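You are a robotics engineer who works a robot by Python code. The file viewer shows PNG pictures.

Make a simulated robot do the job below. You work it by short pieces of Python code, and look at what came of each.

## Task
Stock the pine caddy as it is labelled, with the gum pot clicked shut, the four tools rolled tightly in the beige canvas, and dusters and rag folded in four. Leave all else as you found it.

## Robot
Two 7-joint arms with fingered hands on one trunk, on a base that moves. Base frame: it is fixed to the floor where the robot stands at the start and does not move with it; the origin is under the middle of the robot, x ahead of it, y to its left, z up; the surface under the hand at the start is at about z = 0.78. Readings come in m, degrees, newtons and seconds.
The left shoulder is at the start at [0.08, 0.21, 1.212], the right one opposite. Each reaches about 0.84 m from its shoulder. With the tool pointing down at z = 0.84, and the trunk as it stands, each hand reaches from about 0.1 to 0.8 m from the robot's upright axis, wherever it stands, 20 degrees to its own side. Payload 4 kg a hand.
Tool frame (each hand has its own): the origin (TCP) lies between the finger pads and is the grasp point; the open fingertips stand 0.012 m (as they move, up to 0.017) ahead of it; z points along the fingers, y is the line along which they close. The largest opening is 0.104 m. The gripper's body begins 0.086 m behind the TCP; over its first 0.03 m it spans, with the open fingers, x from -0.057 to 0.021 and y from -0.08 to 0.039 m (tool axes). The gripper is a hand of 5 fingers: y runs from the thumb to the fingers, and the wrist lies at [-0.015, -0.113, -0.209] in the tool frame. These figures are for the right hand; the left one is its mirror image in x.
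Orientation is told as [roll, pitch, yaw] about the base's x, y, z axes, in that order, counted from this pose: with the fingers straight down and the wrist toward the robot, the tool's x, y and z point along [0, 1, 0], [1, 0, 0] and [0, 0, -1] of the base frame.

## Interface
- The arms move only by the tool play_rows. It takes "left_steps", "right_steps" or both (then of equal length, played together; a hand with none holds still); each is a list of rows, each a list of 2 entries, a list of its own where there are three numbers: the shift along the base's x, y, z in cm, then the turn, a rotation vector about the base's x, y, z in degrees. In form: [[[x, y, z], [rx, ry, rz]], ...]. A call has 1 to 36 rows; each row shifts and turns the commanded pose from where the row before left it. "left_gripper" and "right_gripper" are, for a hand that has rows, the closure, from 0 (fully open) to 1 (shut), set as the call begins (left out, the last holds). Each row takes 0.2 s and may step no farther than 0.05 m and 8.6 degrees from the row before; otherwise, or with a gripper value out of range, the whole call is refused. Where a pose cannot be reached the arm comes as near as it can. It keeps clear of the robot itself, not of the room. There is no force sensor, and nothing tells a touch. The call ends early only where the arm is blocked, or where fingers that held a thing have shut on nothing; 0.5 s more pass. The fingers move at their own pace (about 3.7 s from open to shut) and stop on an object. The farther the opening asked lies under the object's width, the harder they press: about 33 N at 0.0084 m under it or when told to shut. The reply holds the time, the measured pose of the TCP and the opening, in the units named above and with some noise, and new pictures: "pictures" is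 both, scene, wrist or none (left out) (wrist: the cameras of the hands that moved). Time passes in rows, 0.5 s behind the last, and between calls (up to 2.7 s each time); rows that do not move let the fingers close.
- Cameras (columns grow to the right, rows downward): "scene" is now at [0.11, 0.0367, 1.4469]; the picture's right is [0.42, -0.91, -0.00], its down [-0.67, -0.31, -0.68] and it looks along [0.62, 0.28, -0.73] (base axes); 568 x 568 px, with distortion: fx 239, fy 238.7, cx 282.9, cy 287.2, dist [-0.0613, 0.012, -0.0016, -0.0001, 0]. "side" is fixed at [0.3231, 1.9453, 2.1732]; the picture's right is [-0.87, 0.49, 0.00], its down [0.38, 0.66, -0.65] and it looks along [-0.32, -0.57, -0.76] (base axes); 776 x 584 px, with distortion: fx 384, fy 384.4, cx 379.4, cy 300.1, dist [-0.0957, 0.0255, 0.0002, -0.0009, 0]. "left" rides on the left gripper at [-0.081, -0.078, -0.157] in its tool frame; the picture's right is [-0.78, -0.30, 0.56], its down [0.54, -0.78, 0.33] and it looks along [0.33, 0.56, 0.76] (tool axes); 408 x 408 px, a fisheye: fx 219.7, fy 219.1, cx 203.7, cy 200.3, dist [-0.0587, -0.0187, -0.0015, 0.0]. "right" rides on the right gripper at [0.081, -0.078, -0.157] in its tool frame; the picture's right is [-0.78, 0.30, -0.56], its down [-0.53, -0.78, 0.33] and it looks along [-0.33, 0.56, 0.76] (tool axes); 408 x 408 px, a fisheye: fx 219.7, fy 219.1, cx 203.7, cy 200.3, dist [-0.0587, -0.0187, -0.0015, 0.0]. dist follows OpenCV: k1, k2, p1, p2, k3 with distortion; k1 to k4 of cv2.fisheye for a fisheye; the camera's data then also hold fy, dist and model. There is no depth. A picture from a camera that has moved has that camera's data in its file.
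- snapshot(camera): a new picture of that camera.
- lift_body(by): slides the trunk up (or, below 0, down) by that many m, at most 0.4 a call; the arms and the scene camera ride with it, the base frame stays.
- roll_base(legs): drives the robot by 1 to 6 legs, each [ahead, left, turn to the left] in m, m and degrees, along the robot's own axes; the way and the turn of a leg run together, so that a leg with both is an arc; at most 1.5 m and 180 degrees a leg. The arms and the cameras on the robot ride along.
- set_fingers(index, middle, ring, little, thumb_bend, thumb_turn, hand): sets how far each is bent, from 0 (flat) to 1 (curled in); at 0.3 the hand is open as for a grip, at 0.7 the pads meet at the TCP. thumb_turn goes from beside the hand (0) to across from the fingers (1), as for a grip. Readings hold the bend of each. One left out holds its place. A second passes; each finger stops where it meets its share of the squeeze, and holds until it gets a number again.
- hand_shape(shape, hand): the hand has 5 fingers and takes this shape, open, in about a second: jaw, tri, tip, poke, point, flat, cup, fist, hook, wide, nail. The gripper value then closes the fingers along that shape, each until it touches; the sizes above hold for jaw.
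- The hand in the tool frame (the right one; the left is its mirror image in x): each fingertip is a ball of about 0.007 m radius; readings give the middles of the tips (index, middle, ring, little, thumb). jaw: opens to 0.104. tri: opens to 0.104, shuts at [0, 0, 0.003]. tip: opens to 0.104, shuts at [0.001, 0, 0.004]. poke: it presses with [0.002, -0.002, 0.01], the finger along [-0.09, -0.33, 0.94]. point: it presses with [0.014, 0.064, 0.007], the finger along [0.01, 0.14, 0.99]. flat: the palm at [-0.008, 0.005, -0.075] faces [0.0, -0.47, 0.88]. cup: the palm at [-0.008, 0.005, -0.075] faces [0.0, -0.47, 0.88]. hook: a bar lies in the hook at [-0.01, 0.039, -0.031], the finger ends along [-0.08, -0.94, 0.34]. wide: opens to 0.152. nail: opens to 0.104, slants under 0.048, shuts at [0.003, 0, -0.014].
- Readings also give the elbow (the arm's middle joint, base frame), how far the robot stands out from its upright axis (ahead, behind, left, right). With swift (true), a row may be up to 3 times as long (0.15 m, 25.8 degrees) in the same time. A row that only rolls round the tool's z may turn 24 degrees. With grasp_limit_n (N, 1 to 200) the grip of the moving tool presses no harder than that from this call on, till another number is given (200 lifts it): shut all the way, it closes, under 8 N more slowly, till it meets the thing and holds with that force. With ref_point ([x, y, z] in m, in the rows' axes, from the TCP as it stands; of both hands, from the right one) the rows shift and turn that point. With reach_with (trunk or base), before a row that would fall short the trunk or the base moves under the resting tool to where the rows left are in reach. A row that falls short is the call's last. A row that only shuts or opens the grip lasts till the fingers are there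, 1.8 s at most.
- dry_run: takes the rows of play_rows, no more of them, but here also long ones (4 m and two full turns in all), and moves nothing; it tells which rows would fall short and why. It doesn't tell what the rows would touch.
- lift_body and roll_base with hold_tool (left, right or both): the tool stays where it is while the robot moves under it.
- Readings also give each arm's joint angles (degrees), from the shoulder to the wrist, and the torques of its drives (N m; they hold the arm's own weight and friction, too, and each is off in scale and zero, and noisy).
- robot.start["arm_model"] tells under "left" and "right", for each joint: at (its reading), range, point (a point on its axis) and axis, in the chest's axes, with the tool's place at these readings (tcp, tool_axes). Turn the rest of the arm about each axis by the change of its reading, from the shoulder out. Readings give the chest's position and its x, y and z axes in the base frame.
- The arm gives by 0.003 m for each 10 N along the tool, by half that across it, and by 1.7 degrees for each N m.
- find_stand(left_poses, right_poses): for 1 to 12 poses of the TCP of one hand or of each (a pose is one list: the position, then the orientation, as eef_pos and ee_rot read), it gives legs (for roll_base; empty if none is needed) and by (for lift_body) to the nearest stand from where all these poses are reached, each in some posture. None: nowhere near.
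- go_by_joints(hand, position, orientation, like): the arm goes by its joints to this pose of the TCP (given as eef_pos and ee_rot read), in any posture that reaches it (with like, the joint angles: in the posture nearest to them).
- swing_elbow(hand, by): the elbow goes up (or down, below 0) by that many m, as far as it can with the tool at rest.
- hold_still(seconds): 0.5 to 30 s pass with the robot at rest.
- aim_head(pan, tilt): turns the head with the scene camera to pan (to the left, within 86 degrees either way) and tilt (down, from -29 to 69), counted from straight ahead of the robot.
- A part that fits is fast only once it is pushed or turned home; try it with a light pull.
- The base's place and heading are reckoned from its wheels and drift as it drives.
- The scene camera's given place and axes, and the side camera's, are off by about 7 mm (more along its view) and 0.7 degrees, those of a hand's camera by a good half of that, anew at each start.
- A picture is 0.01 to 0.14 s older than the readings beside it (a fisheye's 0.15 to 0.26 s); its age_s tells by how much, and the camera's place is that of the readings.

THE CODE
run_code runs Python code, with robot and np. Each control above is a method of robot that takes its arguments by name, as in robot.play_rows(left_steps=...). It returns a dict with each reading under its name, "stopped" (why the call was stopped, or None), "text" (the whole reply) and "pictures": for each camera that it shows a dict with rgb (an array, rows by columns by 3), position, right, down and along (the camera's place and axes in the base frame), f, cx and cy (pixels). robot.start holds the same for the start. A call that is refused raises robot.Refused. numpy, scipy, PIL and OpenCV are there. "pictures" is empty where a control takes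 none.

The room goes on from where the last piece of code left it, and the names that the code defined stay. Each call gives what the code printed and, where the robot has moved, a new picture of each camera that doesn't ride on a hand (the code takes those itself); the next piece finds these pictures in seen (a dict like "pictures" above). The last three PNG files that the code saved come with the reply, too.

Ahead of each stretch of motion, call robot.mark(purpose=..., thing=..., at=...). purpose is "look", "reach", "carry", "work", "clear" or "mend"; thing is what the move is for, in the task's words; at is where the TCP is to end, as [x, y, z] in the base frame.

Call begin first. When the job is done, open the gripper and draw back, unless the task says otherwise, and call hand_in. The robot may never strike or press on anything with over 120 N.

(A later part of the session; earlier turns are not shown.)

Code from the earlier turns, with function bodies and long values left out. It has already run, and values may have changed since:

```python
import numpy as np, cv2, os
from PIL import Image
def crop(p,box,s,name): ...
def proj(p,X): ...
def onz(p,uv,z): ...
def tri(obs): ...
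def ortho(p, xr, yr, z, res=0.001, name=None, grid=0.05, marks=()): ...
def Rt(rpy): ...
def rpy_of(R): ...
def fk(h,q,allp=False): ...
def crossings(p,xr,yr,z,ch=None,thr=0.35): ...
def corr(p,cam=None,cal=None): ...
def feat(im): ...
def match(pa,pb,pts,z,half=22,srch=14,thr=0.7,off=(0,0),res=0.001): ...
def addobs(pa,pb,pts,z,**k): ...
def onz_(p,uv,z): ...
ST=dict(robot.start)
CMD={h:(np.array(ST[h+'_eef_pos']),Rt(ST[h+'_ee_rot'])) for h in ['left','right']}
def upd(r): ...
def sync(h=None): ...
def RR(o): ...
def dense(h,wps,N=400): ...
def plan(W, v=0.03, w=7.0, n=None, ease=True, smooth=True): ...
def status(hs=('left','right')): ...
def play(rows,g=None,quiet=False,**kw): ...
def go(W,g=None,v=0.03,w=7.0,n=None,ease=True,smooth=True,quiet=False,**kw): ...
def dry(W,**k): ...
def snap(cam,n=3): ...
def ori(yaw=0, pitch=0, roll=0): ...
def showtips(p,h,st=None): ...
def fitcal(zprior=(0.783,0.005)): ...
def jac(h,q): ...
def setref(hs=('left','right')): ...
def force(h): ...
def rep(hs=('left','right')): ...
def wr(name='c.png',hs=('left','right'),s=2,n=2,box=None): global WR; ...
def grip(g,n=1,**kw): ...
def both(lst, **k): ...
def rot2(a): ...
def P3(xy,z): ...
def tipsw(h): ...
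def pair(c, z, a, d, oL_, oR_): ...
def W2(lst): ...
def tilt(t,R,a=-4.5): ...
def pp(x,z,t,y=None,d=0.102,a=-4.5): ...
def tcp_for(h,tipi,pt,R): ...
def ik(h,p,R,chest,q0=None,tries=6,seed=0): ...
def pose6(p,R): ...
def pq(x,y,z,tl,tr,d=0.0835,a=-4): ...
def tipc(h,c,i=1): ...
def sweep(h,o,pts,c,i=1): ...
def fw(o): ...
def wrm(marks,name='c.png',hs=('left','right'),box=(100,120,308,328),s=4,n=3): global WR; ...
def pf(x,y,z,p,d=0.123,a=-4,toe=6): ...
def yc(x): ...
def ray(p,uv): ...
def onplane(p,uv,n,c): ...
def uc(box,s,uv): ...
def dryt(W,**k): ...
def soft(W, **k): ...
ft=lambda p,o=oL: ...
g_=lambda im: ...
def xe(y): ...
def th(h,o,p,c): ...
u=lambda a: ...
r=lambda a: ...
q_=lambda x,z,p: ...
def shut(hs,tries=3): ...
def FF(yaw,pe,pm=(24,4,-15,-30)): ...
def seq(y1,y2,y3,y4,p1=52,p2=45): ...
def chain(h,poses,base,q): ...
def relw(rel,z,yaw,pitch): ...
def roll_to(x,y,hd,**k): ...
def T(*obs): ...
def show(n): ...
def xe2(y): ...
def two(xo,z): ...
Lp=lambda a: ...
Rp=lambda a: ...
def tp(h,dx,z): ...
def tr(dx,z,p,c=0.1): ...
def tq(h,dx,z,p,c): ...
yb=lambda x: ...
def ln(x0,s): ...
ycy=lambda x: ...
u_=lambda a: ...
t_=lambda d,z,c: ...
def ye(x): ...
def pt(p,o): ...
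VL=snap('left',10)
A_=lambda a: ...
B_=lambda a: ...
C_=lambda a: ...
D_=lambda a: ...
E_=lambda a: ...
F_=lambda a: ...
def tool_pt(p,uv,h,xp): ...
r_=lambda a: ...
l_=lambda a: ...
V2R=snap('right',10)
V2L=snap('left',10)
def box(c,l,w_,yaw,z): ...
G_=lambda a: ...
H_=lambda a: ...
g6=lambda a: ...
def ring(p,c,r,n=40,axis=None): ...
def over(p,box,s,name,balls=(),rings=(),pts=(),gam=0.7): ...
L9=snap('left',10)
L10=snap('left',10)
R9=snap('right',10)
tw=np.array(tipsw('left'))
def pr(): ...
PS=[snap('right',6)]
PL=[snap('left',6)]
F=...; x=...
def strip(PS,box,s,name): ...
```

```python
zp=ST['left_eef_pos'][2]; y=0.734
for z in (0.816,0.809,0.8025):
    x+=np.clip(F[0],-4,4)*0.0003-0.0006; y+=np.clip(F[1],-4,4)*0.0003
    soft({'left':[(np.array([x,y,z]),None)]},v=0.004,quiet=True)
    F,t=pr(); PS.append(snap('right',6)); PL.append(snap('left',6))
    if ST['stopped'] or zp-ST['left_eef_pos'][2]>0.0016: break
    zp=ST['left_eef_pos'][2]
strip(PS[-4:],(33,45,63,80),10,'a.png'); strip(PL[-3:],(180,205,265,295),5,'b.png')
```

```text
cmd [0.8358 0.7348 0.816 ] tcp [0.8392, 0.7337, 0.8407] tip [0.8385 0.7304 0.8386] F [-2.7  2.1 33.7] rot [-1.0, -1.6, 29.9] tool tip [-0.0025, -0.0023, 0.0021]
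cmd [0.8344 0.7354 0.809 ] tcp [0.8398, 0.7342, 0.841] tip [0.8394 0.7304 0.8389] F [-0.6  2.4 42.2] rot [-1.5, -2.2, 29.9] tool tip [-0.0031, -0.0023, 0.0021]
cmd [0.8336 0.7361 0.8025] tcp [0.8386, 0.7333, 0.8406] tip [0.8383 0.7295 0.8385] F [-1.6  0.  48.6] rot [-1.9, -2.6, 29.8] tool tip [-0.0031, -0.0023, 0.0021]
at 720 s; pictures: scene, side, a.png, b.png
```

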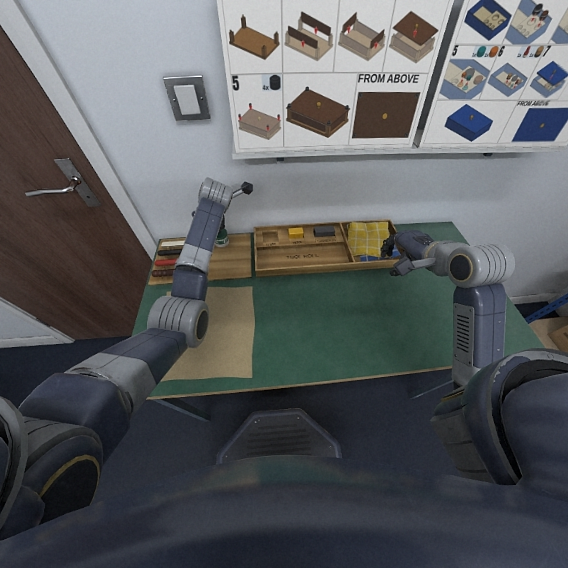

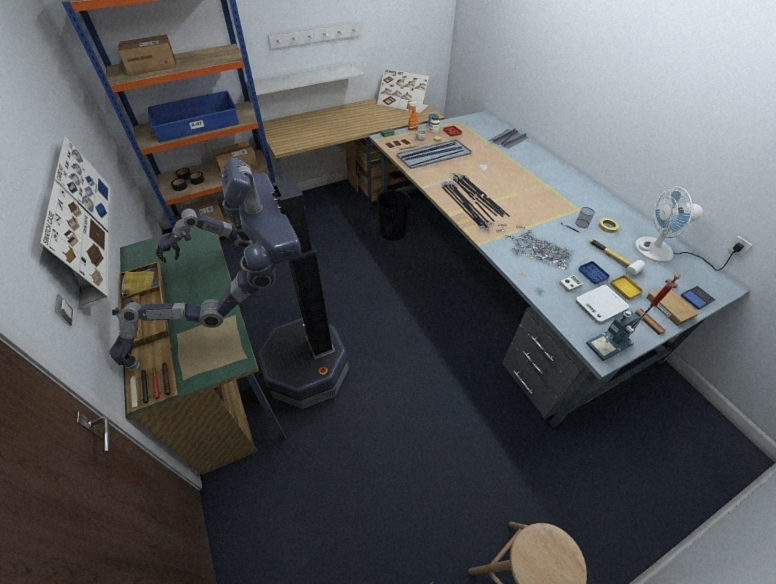

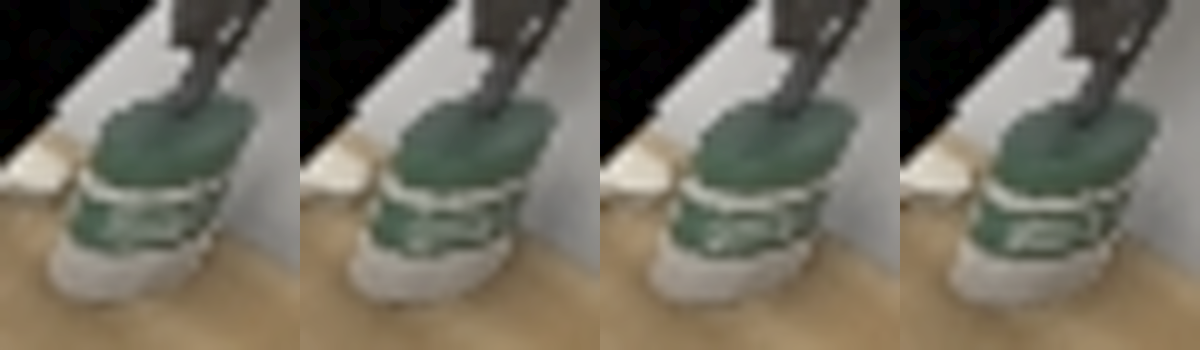

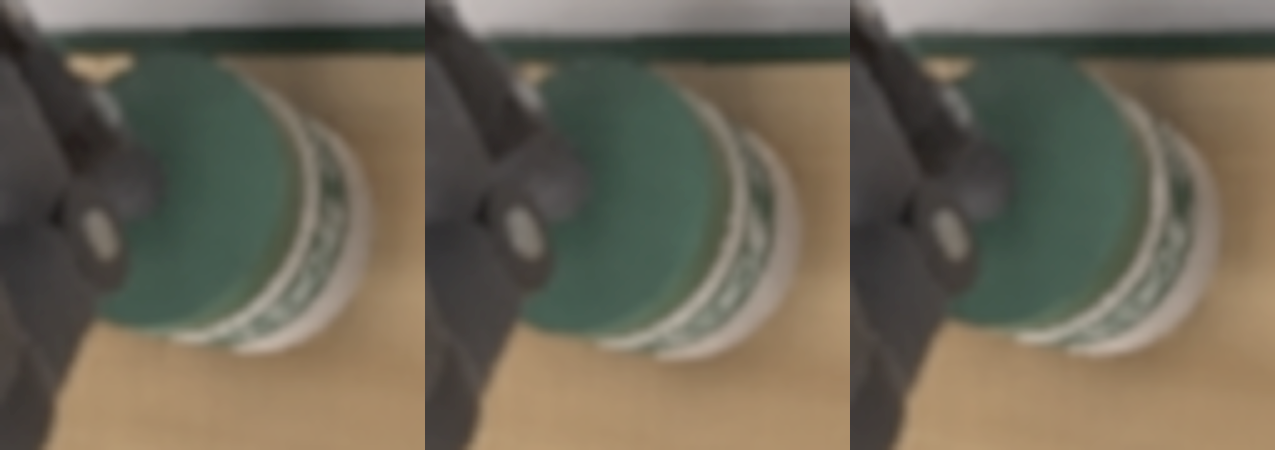

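```python
robot.mark(purpose="reach",thing="gum pot",at=[0.840,0.731,0.8335])
go({'left':[(np.array([0.8365,0.734,0.843]),None),(np.array([0.832,0.731,0.857]),None),(np.array([0.822,0.727,0.861]),None)]},v=0.012)
upd(robot.hand_shape(shape='tip',hand='left'))
# close to 0.41 while coming forward, then down
go({'left':[(np.array([0.826,0.729,0.858]),None),(np.array([0.838,0.7312,0.851]),None)]},g={'left':0.41},n=8,grasp_limit_n=10)
L11=snap('left',8); tw=np.array(tipsw('left'))
over(L11,(140,160,290,310),6,'a.png',rings=[((0.8385,0.730,0.832),0.0243),((0.8385,0.730,0.789),0.024)],balls=[(tw[0],0.007),(tw[4],0.007)])
```

```text
left pos [0.8211, 0.7259, 0.8624] rot [0.1, 0.0, 29.9] gap 0.0 err mm [-0.9 -1.1  1.4] q [-11.2, 58.0, -3.0, 50.2, -23.7, -81.7, 44.5] tq [0.14, 16.25, 0.02, 5.74, -0.46, 0.61, -0.05]
left pos [0.8376, 0.7297, 0.8515] rot [0.1, 0.1, 30.0] gap 0.0598 err mm [-0.4 -1.5  0.5] q [-10.5, 60.5, -2.9, 43.3, -23.6, -77.4, 45.6] tq [-0.19, 16.02, -0.19, 6.37, -0.51, 0.62, -0.02]
at 725 s; pictures: scene, side, a.png
```

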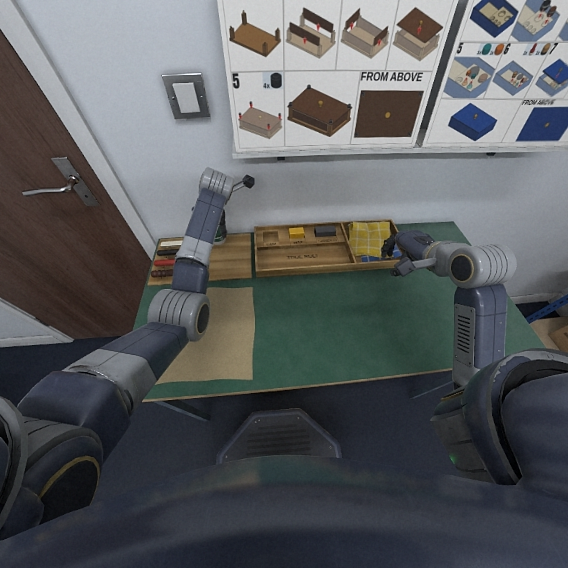

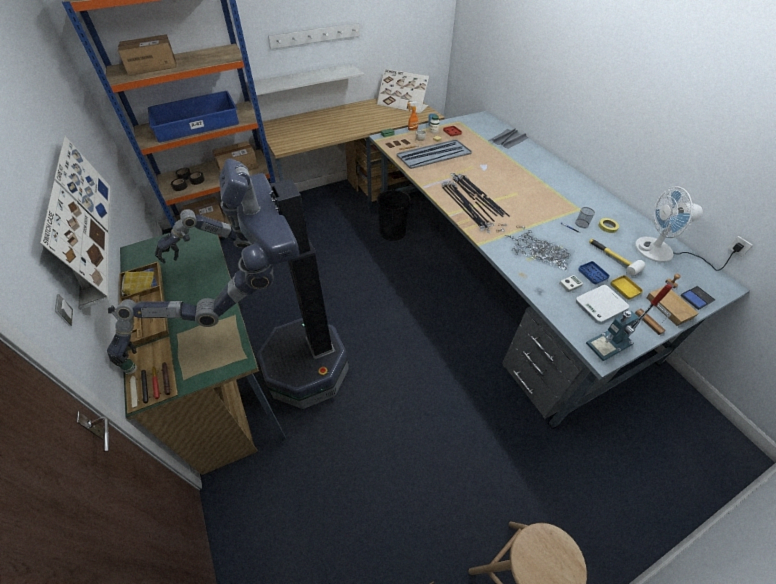

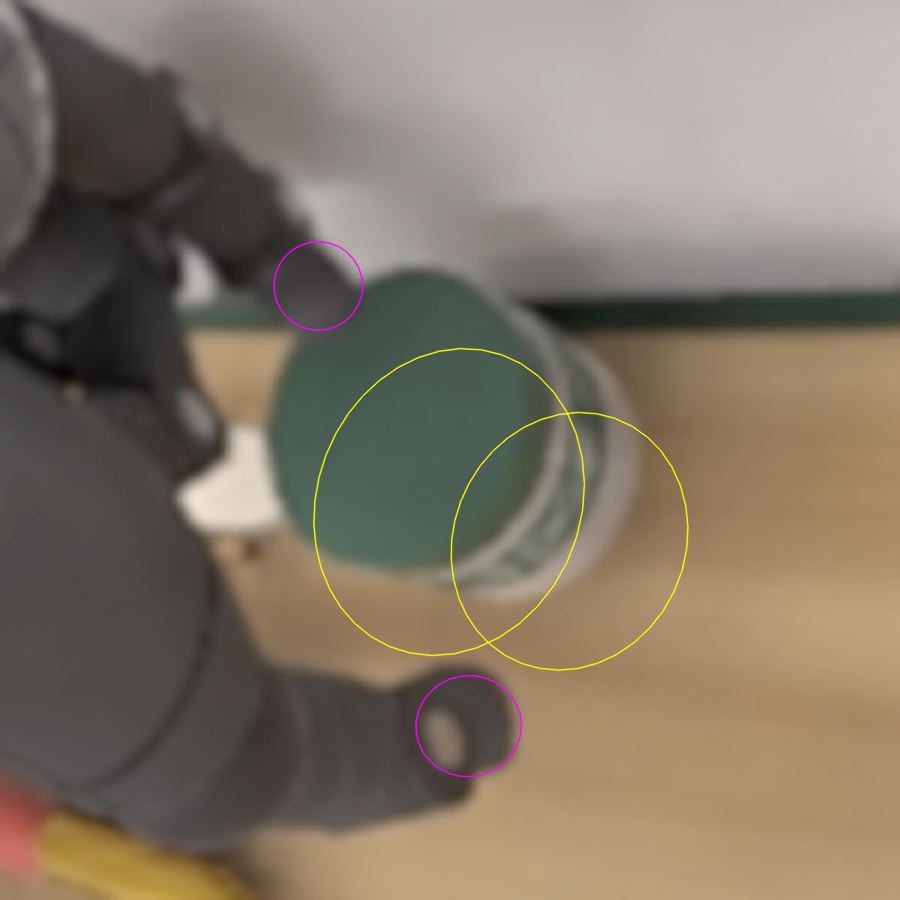

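```python
ims=[g_(ortho(L11,(0.79,0.90),(0.68,0.80),z,res=0.00025,grid=0.01)) for z in (0.832,0.789)]
Image.fromarray(np.hstack(ims)).save('b.png')
R11=snap('right',10); strip([R9,R11],(28,40,68,85),12,'c.png')
print(np.array(ST['left_fingertips']),ST['left_bend'])
```

```text
[[ 0.      0.0368  0.0045]
 [ 0.0092 -0.0043 -0.0474]
 [ 0.0246 -0.0071 -0.0548]
 [ 0.0371 -0.0081 -0.0613]
 [-0.0002 -0.0379  0.0032]] [0.47, 0.93, 0.95, 0.96, 0.48, 1.0]
at 725 s; pictures: b.png, c.png
```

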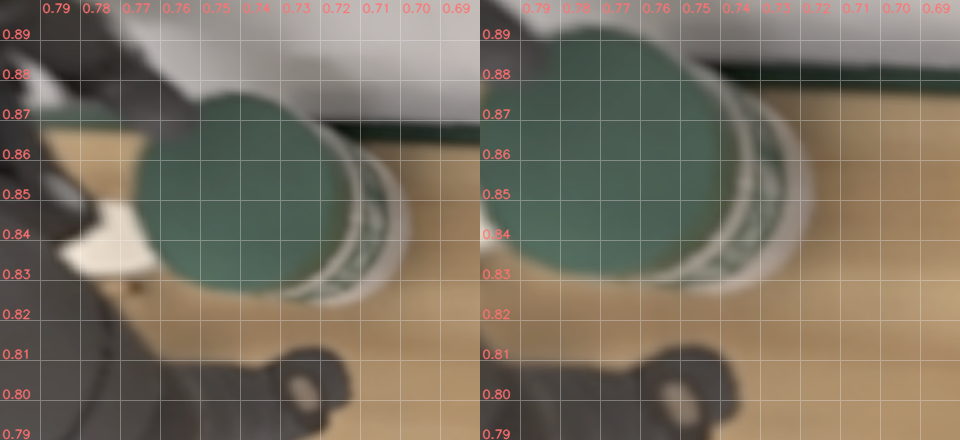

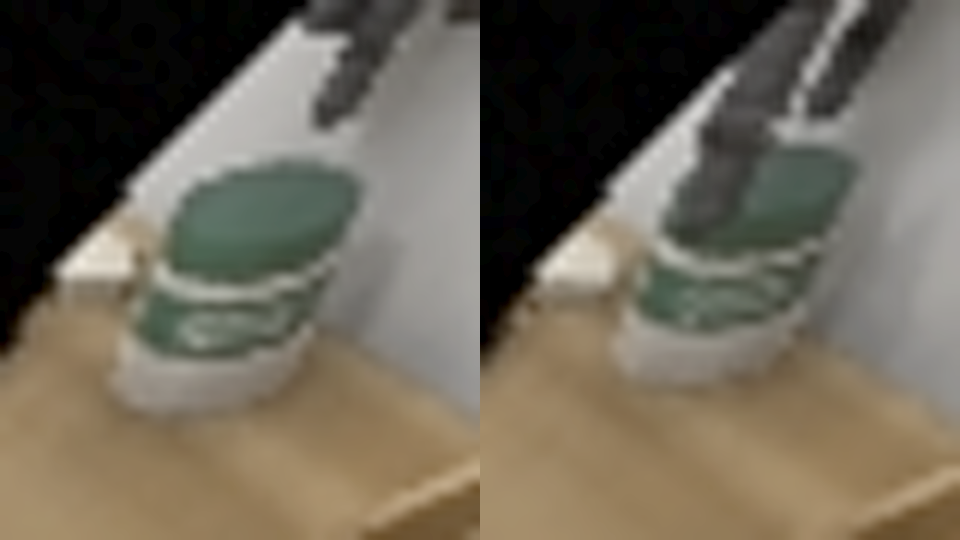

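```python
oP=ori(33,0)
go({'left':[(np.array([0.8392,0.7345,0.846]),oP)]},g={'left':0.19},n=4,quiet=True)
tw=np.array(tipsw('left')); print(ST['left_fingertips'][0],ST['left_fingertips'][4],np.round(tw[0],4),np.linalg.norm(tw[0][:2]-[0.8513,0.7413]))
setref()
if np.linalg.norm(tw[0][:2]-[0.8513,0.7413])>0.0322 and tw[0][0]<0.8825:
    go({'left':[(np.array([0.8392,0.7345,0.8325]),oP)]},v=0.005,quiet=True)
    rep(('left',))
L12=snap('left',8); tw=np.array(tipsw('left'))
over(L12,(130,150,290,330),5,'a.png',rings=[((0.8513,0.7413,0.832),0.0243),((0.8513,0.7413,0.789),0.024)],balls=[(tw[0],0.007),(tw[4],0.007)])
```

```text
[0.0009, 0.0485, 0.0041] [-0.0001, -0.0502, 0.0026] [0.8794 0.7603 0.843 ] 0.033927215436171304
l cmd z 0.8325 err [-0.2 -1.3  0. ] F [-1.  -0.2  0.8] gap 0.0853 tipz [  4.1 -47.4 -54.8 -60.9   2.6] tipy [ 48.5  -4.3  -7.1  -8.2 -50.2]
at 727 s; pictures: scene, side, a.png
```

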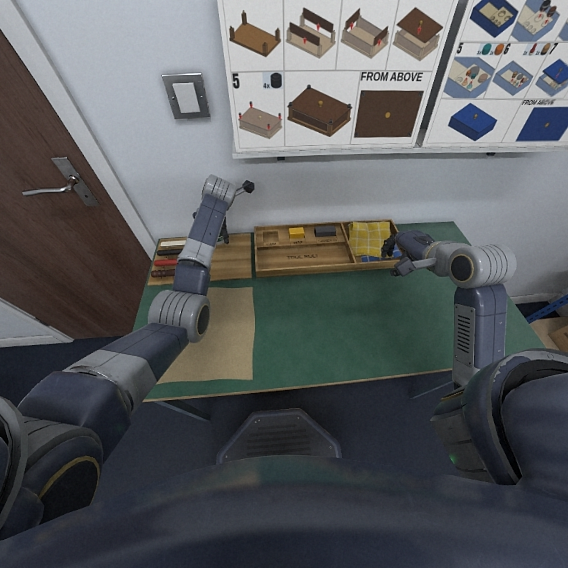

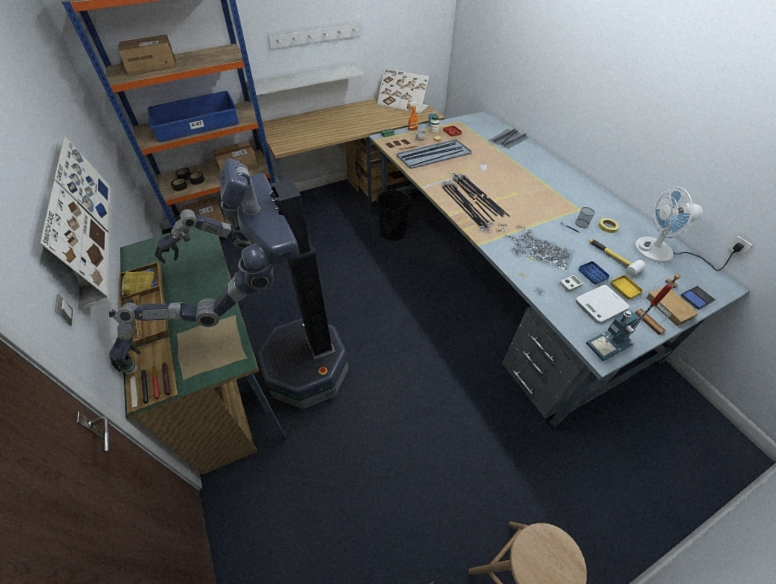

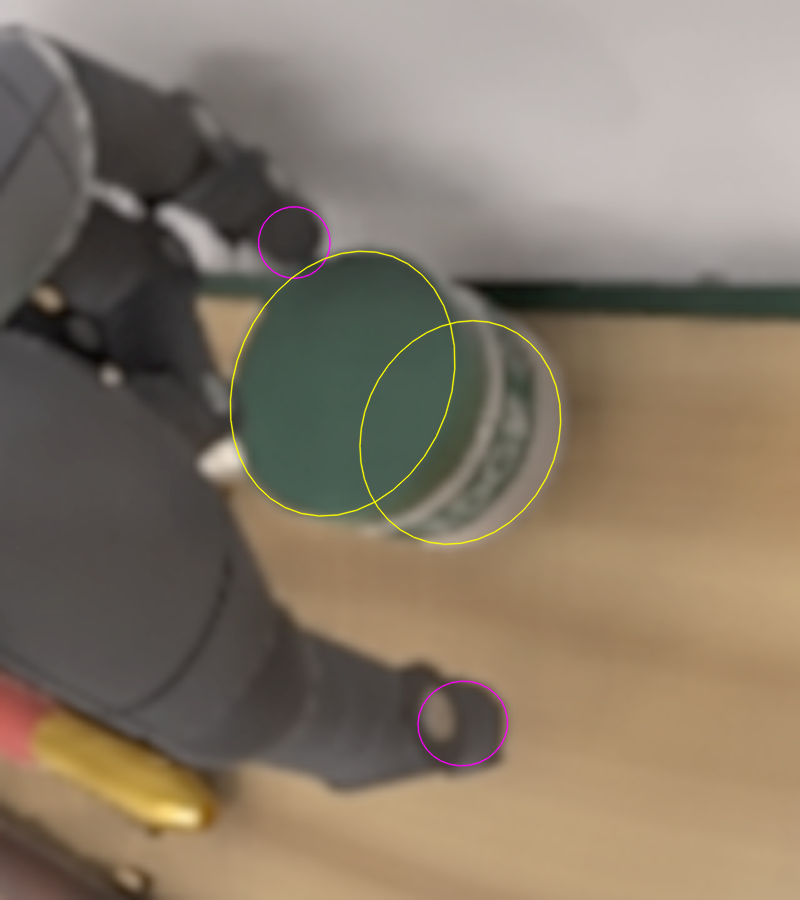

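```python
grip({'left':1.0},grasp_limit_n=12)
rep(('left',))
if ST['left_finger_gap']>0.05: grip({'left':1.0}); rep(('left',))
L13=snap('left',8); tw=np.array(tipsw('left')); print(np.round(tw[[0,4]],4))
mid=(tw[0]+tw[4])/2
over(L13,(130,150,290,330),5,'a.png',rings=[((mid[0],mid[1],0.832),0.0243),((mid[0],mid[1],0.789),0.024)],balls=[(tw[0],0.007),(tw[4],0.007)])
R13=snap('right',10); strip([R11,R13],(28,40,68,85),12,'c.png')
```

```text
l cmd z 0.8325 err [-0.2 -1.4  0.4] F [-0.3 -0.   0.3] gap 0.0436 tipz [  3.6 -52.8 -59.6 -66.1   2.3] tipy [ 28.2  -2.8  -6.8  -7.8 -32. ]
[[0.8623 0.749  0.8294]
 [0.8122 0.7156 0.8305]]
at 729 s; pictures: scene, side, a.png, c.png
```

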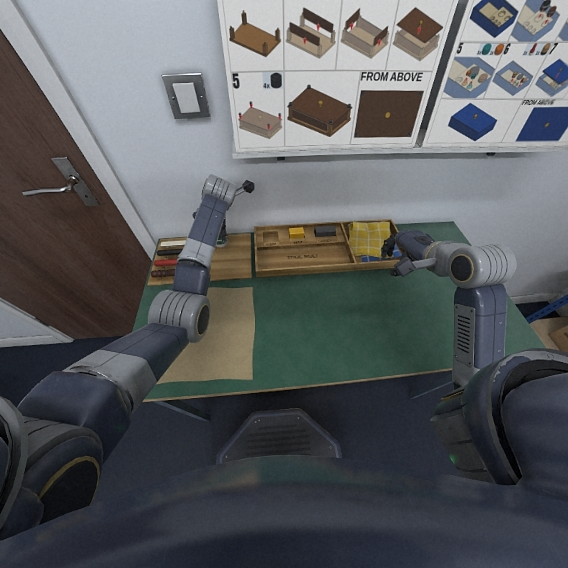

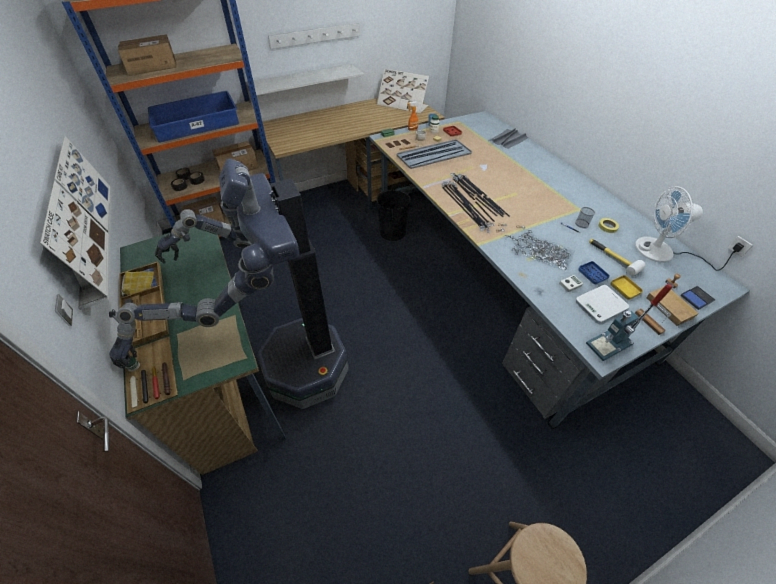

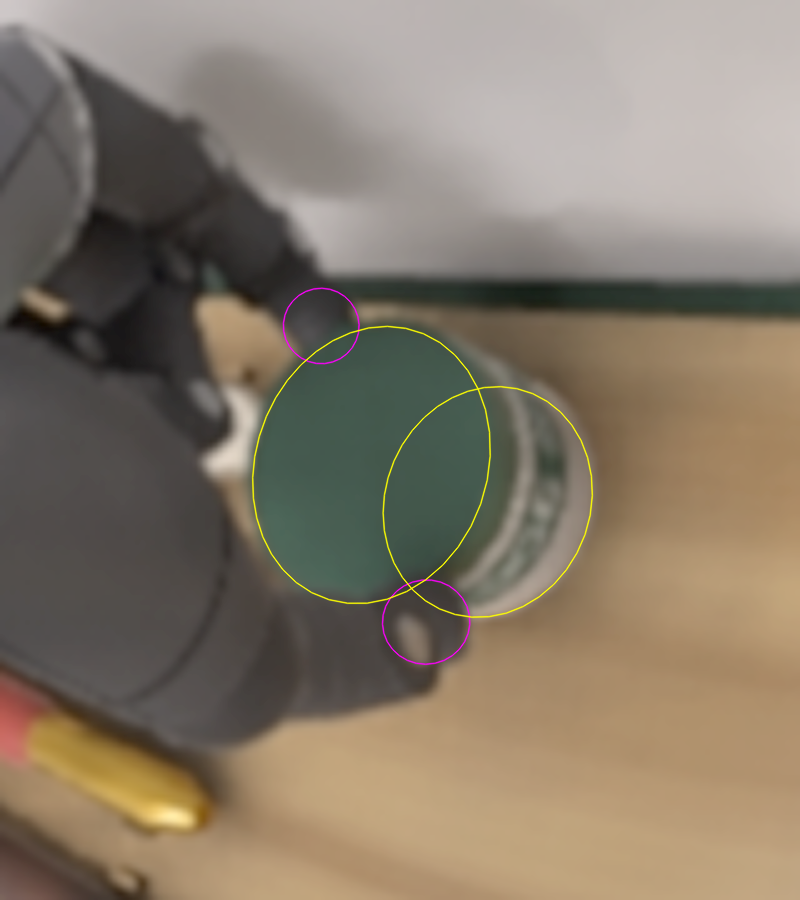

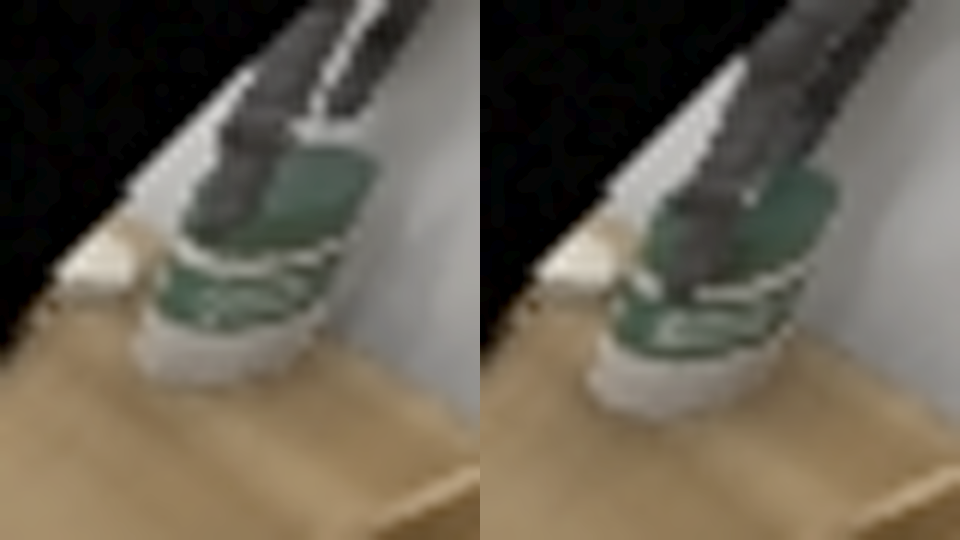

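```python
robot.mark(purpose="work",thing="gum pot lid",at=[0.839,0.733,0.841])
setref()
go({'left':[(np.array([0.8385,0.734,0.841]),None)]},v=0.004,quiet=True)
rep(('left',))
L14=snap('left',8); tw=np.array(tipsw('left')); mid=(tw[0]+tw[4])/2; dz=ST['left_eef_pos'][2]-0.8329
over(L14,(130,150,290,330),5,'a.png',rings=[((mid[0],mid[1],0.832+dz),0.0243),((mid[0],mid[1],0.789+dz),0.024)],balls=[(tw[0],0.007),(tw[4],0.007)])
R14=snap('right',10); strip([R13,R14],(28,40,68,85),12,'c.png')
```

```text
l cmd z 0.8410 err [-0.4 -1.7  0.4] F [ 0.2  0.1 -1.3] gap 0.0432 tipz [  3.6 -59.2 -64.8 -70.3   2.3] tipy [ 28.2  -1.6  -4.6  -5.9 -32. ]
at 731 s; pictures: scene, side, a.png, c.png
```

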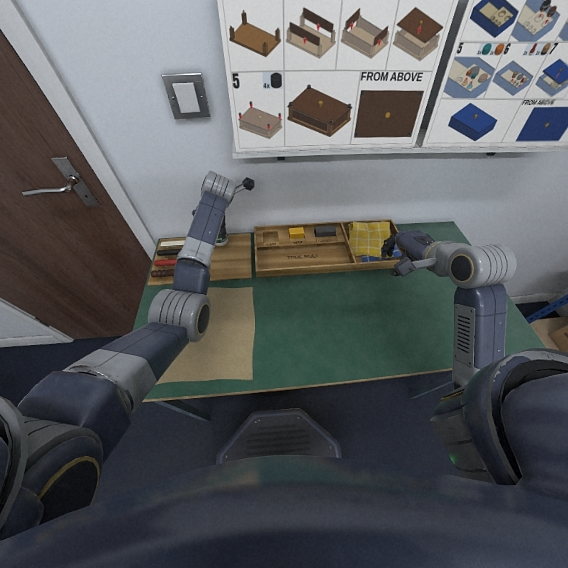

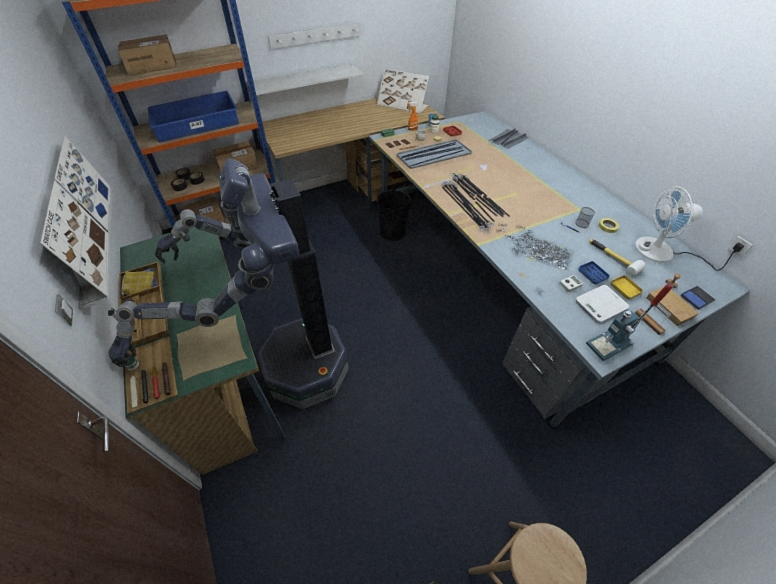

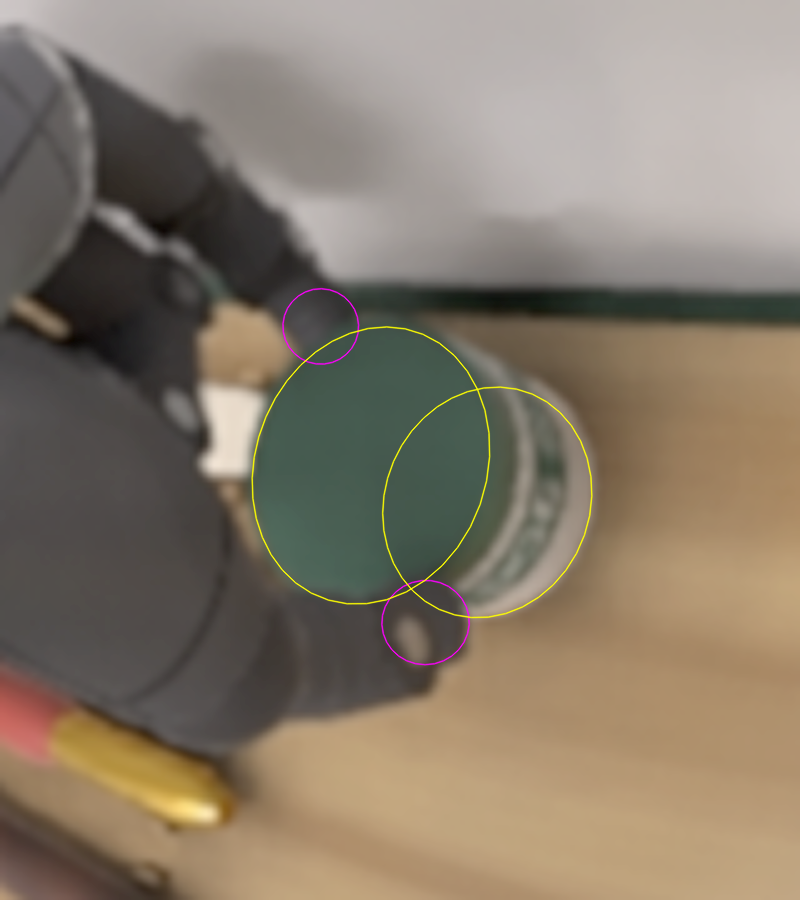

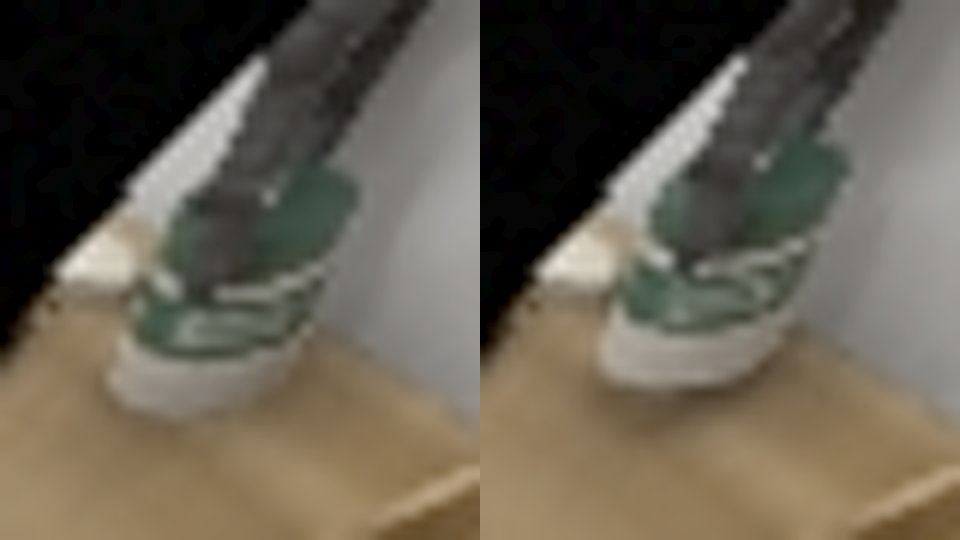

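```python
oK=ori(5,0)
W={'left':[(np.array([0.828,0.715,0.866]),ori(28,0)),(np.array([0.812,0.65,0.870]),ori(15,0)),(np.array([0.815,0.578,0.868]),oK),(np.array([0.8315,0.5645,0.853]),oK)]}
d=dryt(W); print(d)
if d.startswith('every'):
    robot.mark(purpose="carry",thing="gum pot",at=[0.832,0.564,0.834])
    go(W,v=0.018,w=4)
    setref()
    L15=snap('left',10); tw=np.array(tipsw('left')); mid=(tw[0]+tw[4])/2; dz=ST['left_eef_pos'][2]-0.8329; print(mid,dz)
    over(L15,(150,170,290,320),6,'a.png',rings=[((mid[0],mid[1],0.832+dz),0.0243),((mid[0],mid[1],0.789+dz),0.024)])
    ims=[g_(ortho(L15,(0.78,0.88),(0.51,0.62),z,res=0.0002,grid=0.01)) for z in (0.803,0.789+dz)]
    Image.fromarray(np.hstack(ims)).save('b.png')
    R15=snap('right',10); over(R15,(55,55,125,125),12,'c.png')
```

```text
every row is in reach
left pos [0.8306, 0.5621, 0.8535] rot [-0.2, 0.1, 4.8] gap 0.0432 err mm [-0.9 -2.4  0.5] q [-22.2, 67.8, -5.5, 29.8, -15.7, -66.5, 36.1] tq [0.0, 17.56, 0.01, 6.91, -0.41, 0.72, 0.0]
[0.82868148 0.56217944 0.85055247] 0.020600000000000063
at 734 s; pictures: scene, side, a.png, b.png, c.png
```

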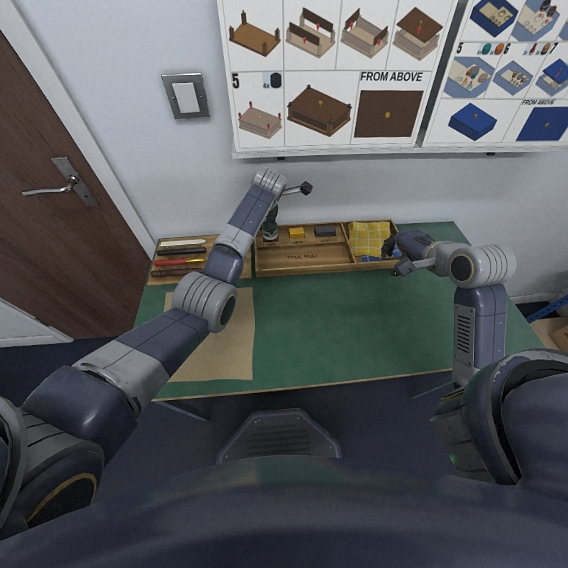

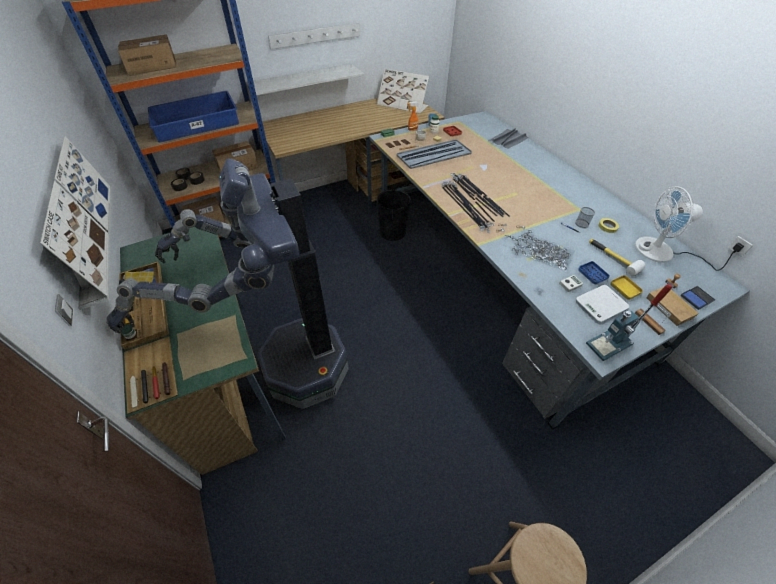

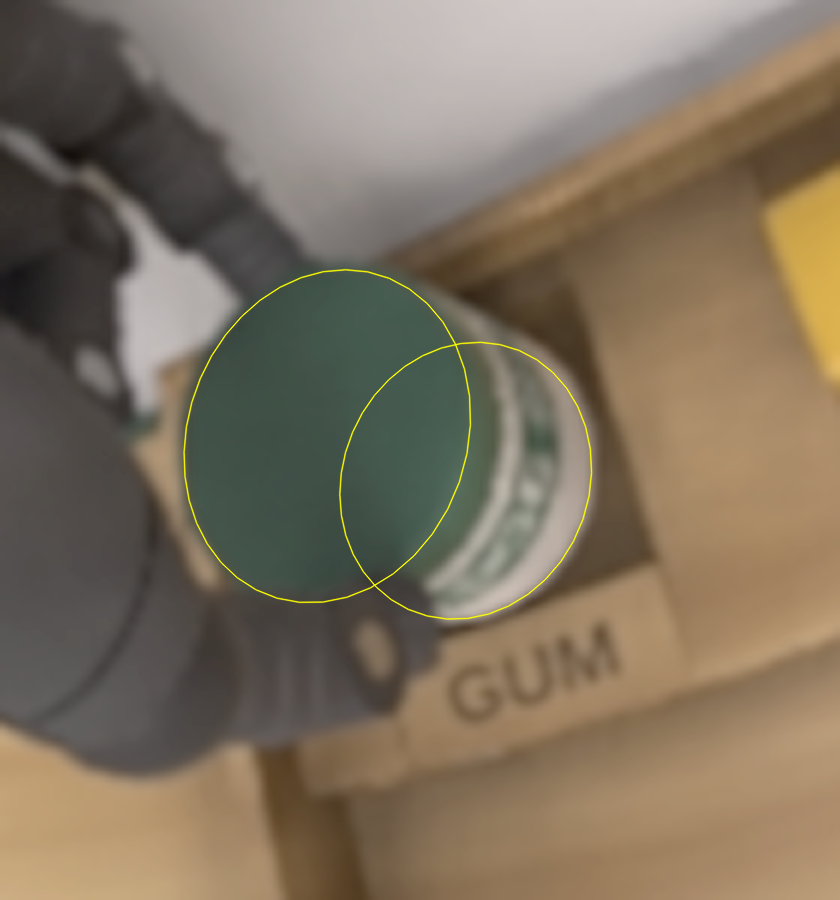

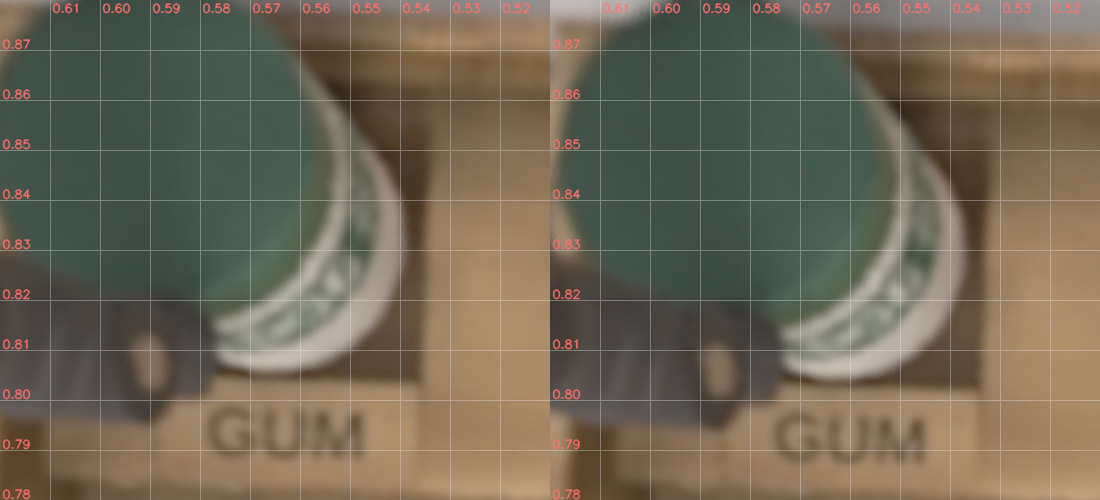

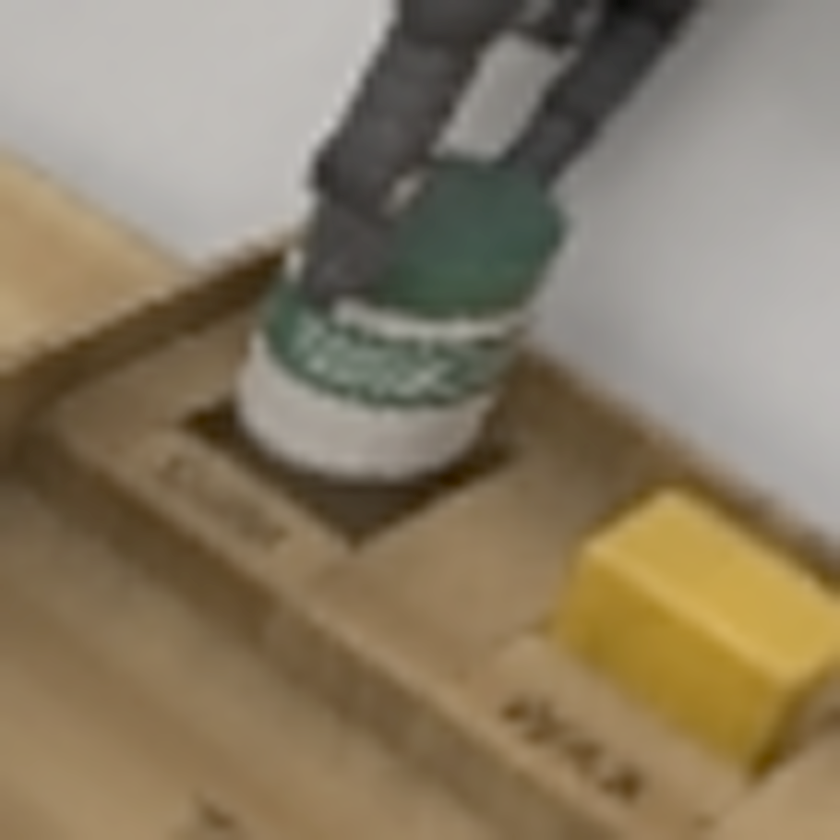

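```python
go({'left':[(np.array([0.834,0.5638,0.850]),None),(np.array([0.834,0.5636,0.8435]),None)]},v=0.003,quiet=True)
rep(('left',)); print(ST['left_eef_pos'])
if ST['left_eef_pos'][2]-0.8435<0.0012:
    go({'left':[(np.array([0.834,0.5636,0.8335]),None)]},v=0.004,quiet=True); rep(('left',)); print(ST['left_eef_pos'])
L16=snap('left',10); tw=np.array(tipsw('left')); mid=(tw[0]+tw[4])/2; dz=ST['left_eef_pos'][2]-0.8329
over(L16,(150,170,290,320),6,'a.png',rings=[((mid[0],mid[1],0.832+dz),0.0243)])
R16=snap('right',10); over(R16,(55,55,125,125),12,'c.png')
```

```text
l cmd z 0.8435 err [-0.5 -1.7  0.1] F [ 0.3  0.1 -1. ] gap 0.0428 tipz [  3.6 -59.2 -65.  -70.3   3.2] tipy [ 28.2  -1.6  -4.4  -5.9 -30.8]
[0.8335, 0.5619, 0.8436]
l cmd z 0.8335 err [-0.4 -1.5  0.2] F [-1.   0.2  0.2] gap 0.0428 tipz [  3.6 -59.2 -65.  -70.3   3.2] tipy [ 28.2  -1.6  -4.4  -5.9 -30.8]
[0.8336, 0.5621, 0.8337]
at 736 s; pictures: scene, side, a.png, c.png
```

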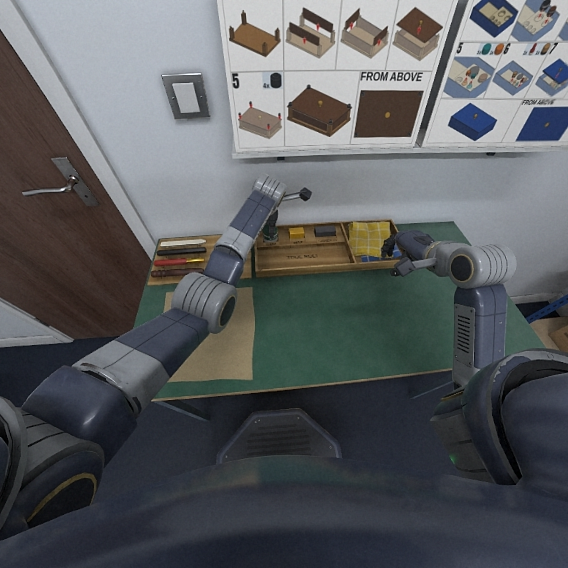

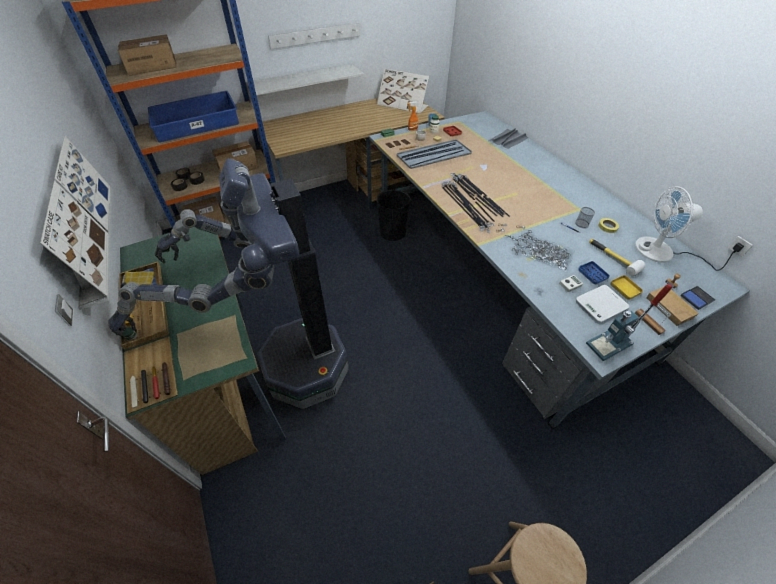

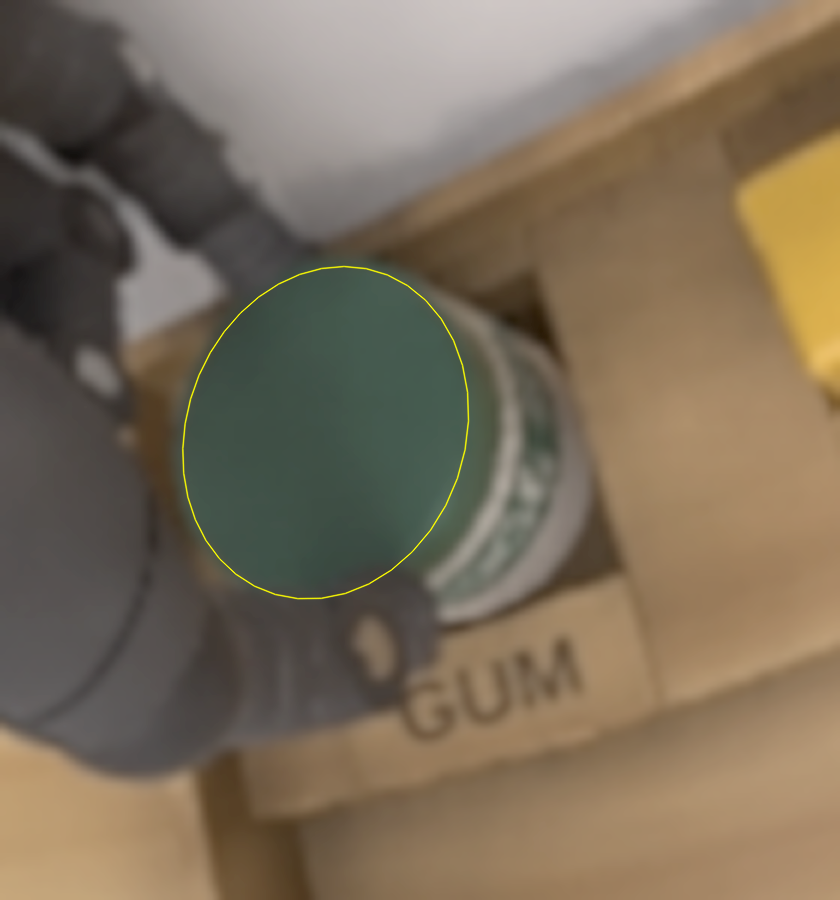

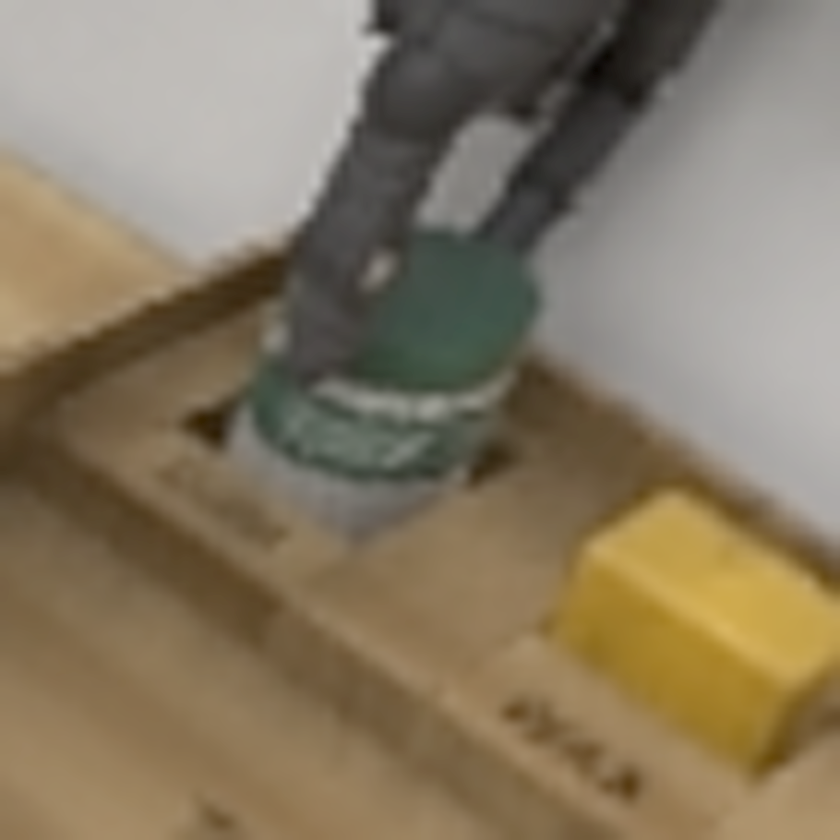

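```python
SC2=snap('scene',10)
ims=[g_(ortho(p,(0.66,0.90),(0.74,0.98),0.80,res=0.0005,grid=0.02)) for p in (V2R,V2L,VL,SC2)]
Image.fromarray(np.vstack([np.hstack(ims[0:2]),np.hstack(ims[2:4])])).save('a.png')
over(V2R,(0,0,408,408),2,'b.png'); over(V2L,(0,0,408,408),2,'c.png')
for p in (V2R,V2L,VL,SC2): print(np.round(p['position'],3))
```

```text
[0.61  0.788 1.009]
[0.429 0.925 1.063]
[0.51  0.748 1.056]
[0.219 0.605 1.371]
at 736 s; pictures: a.png, b.png, c.png
```

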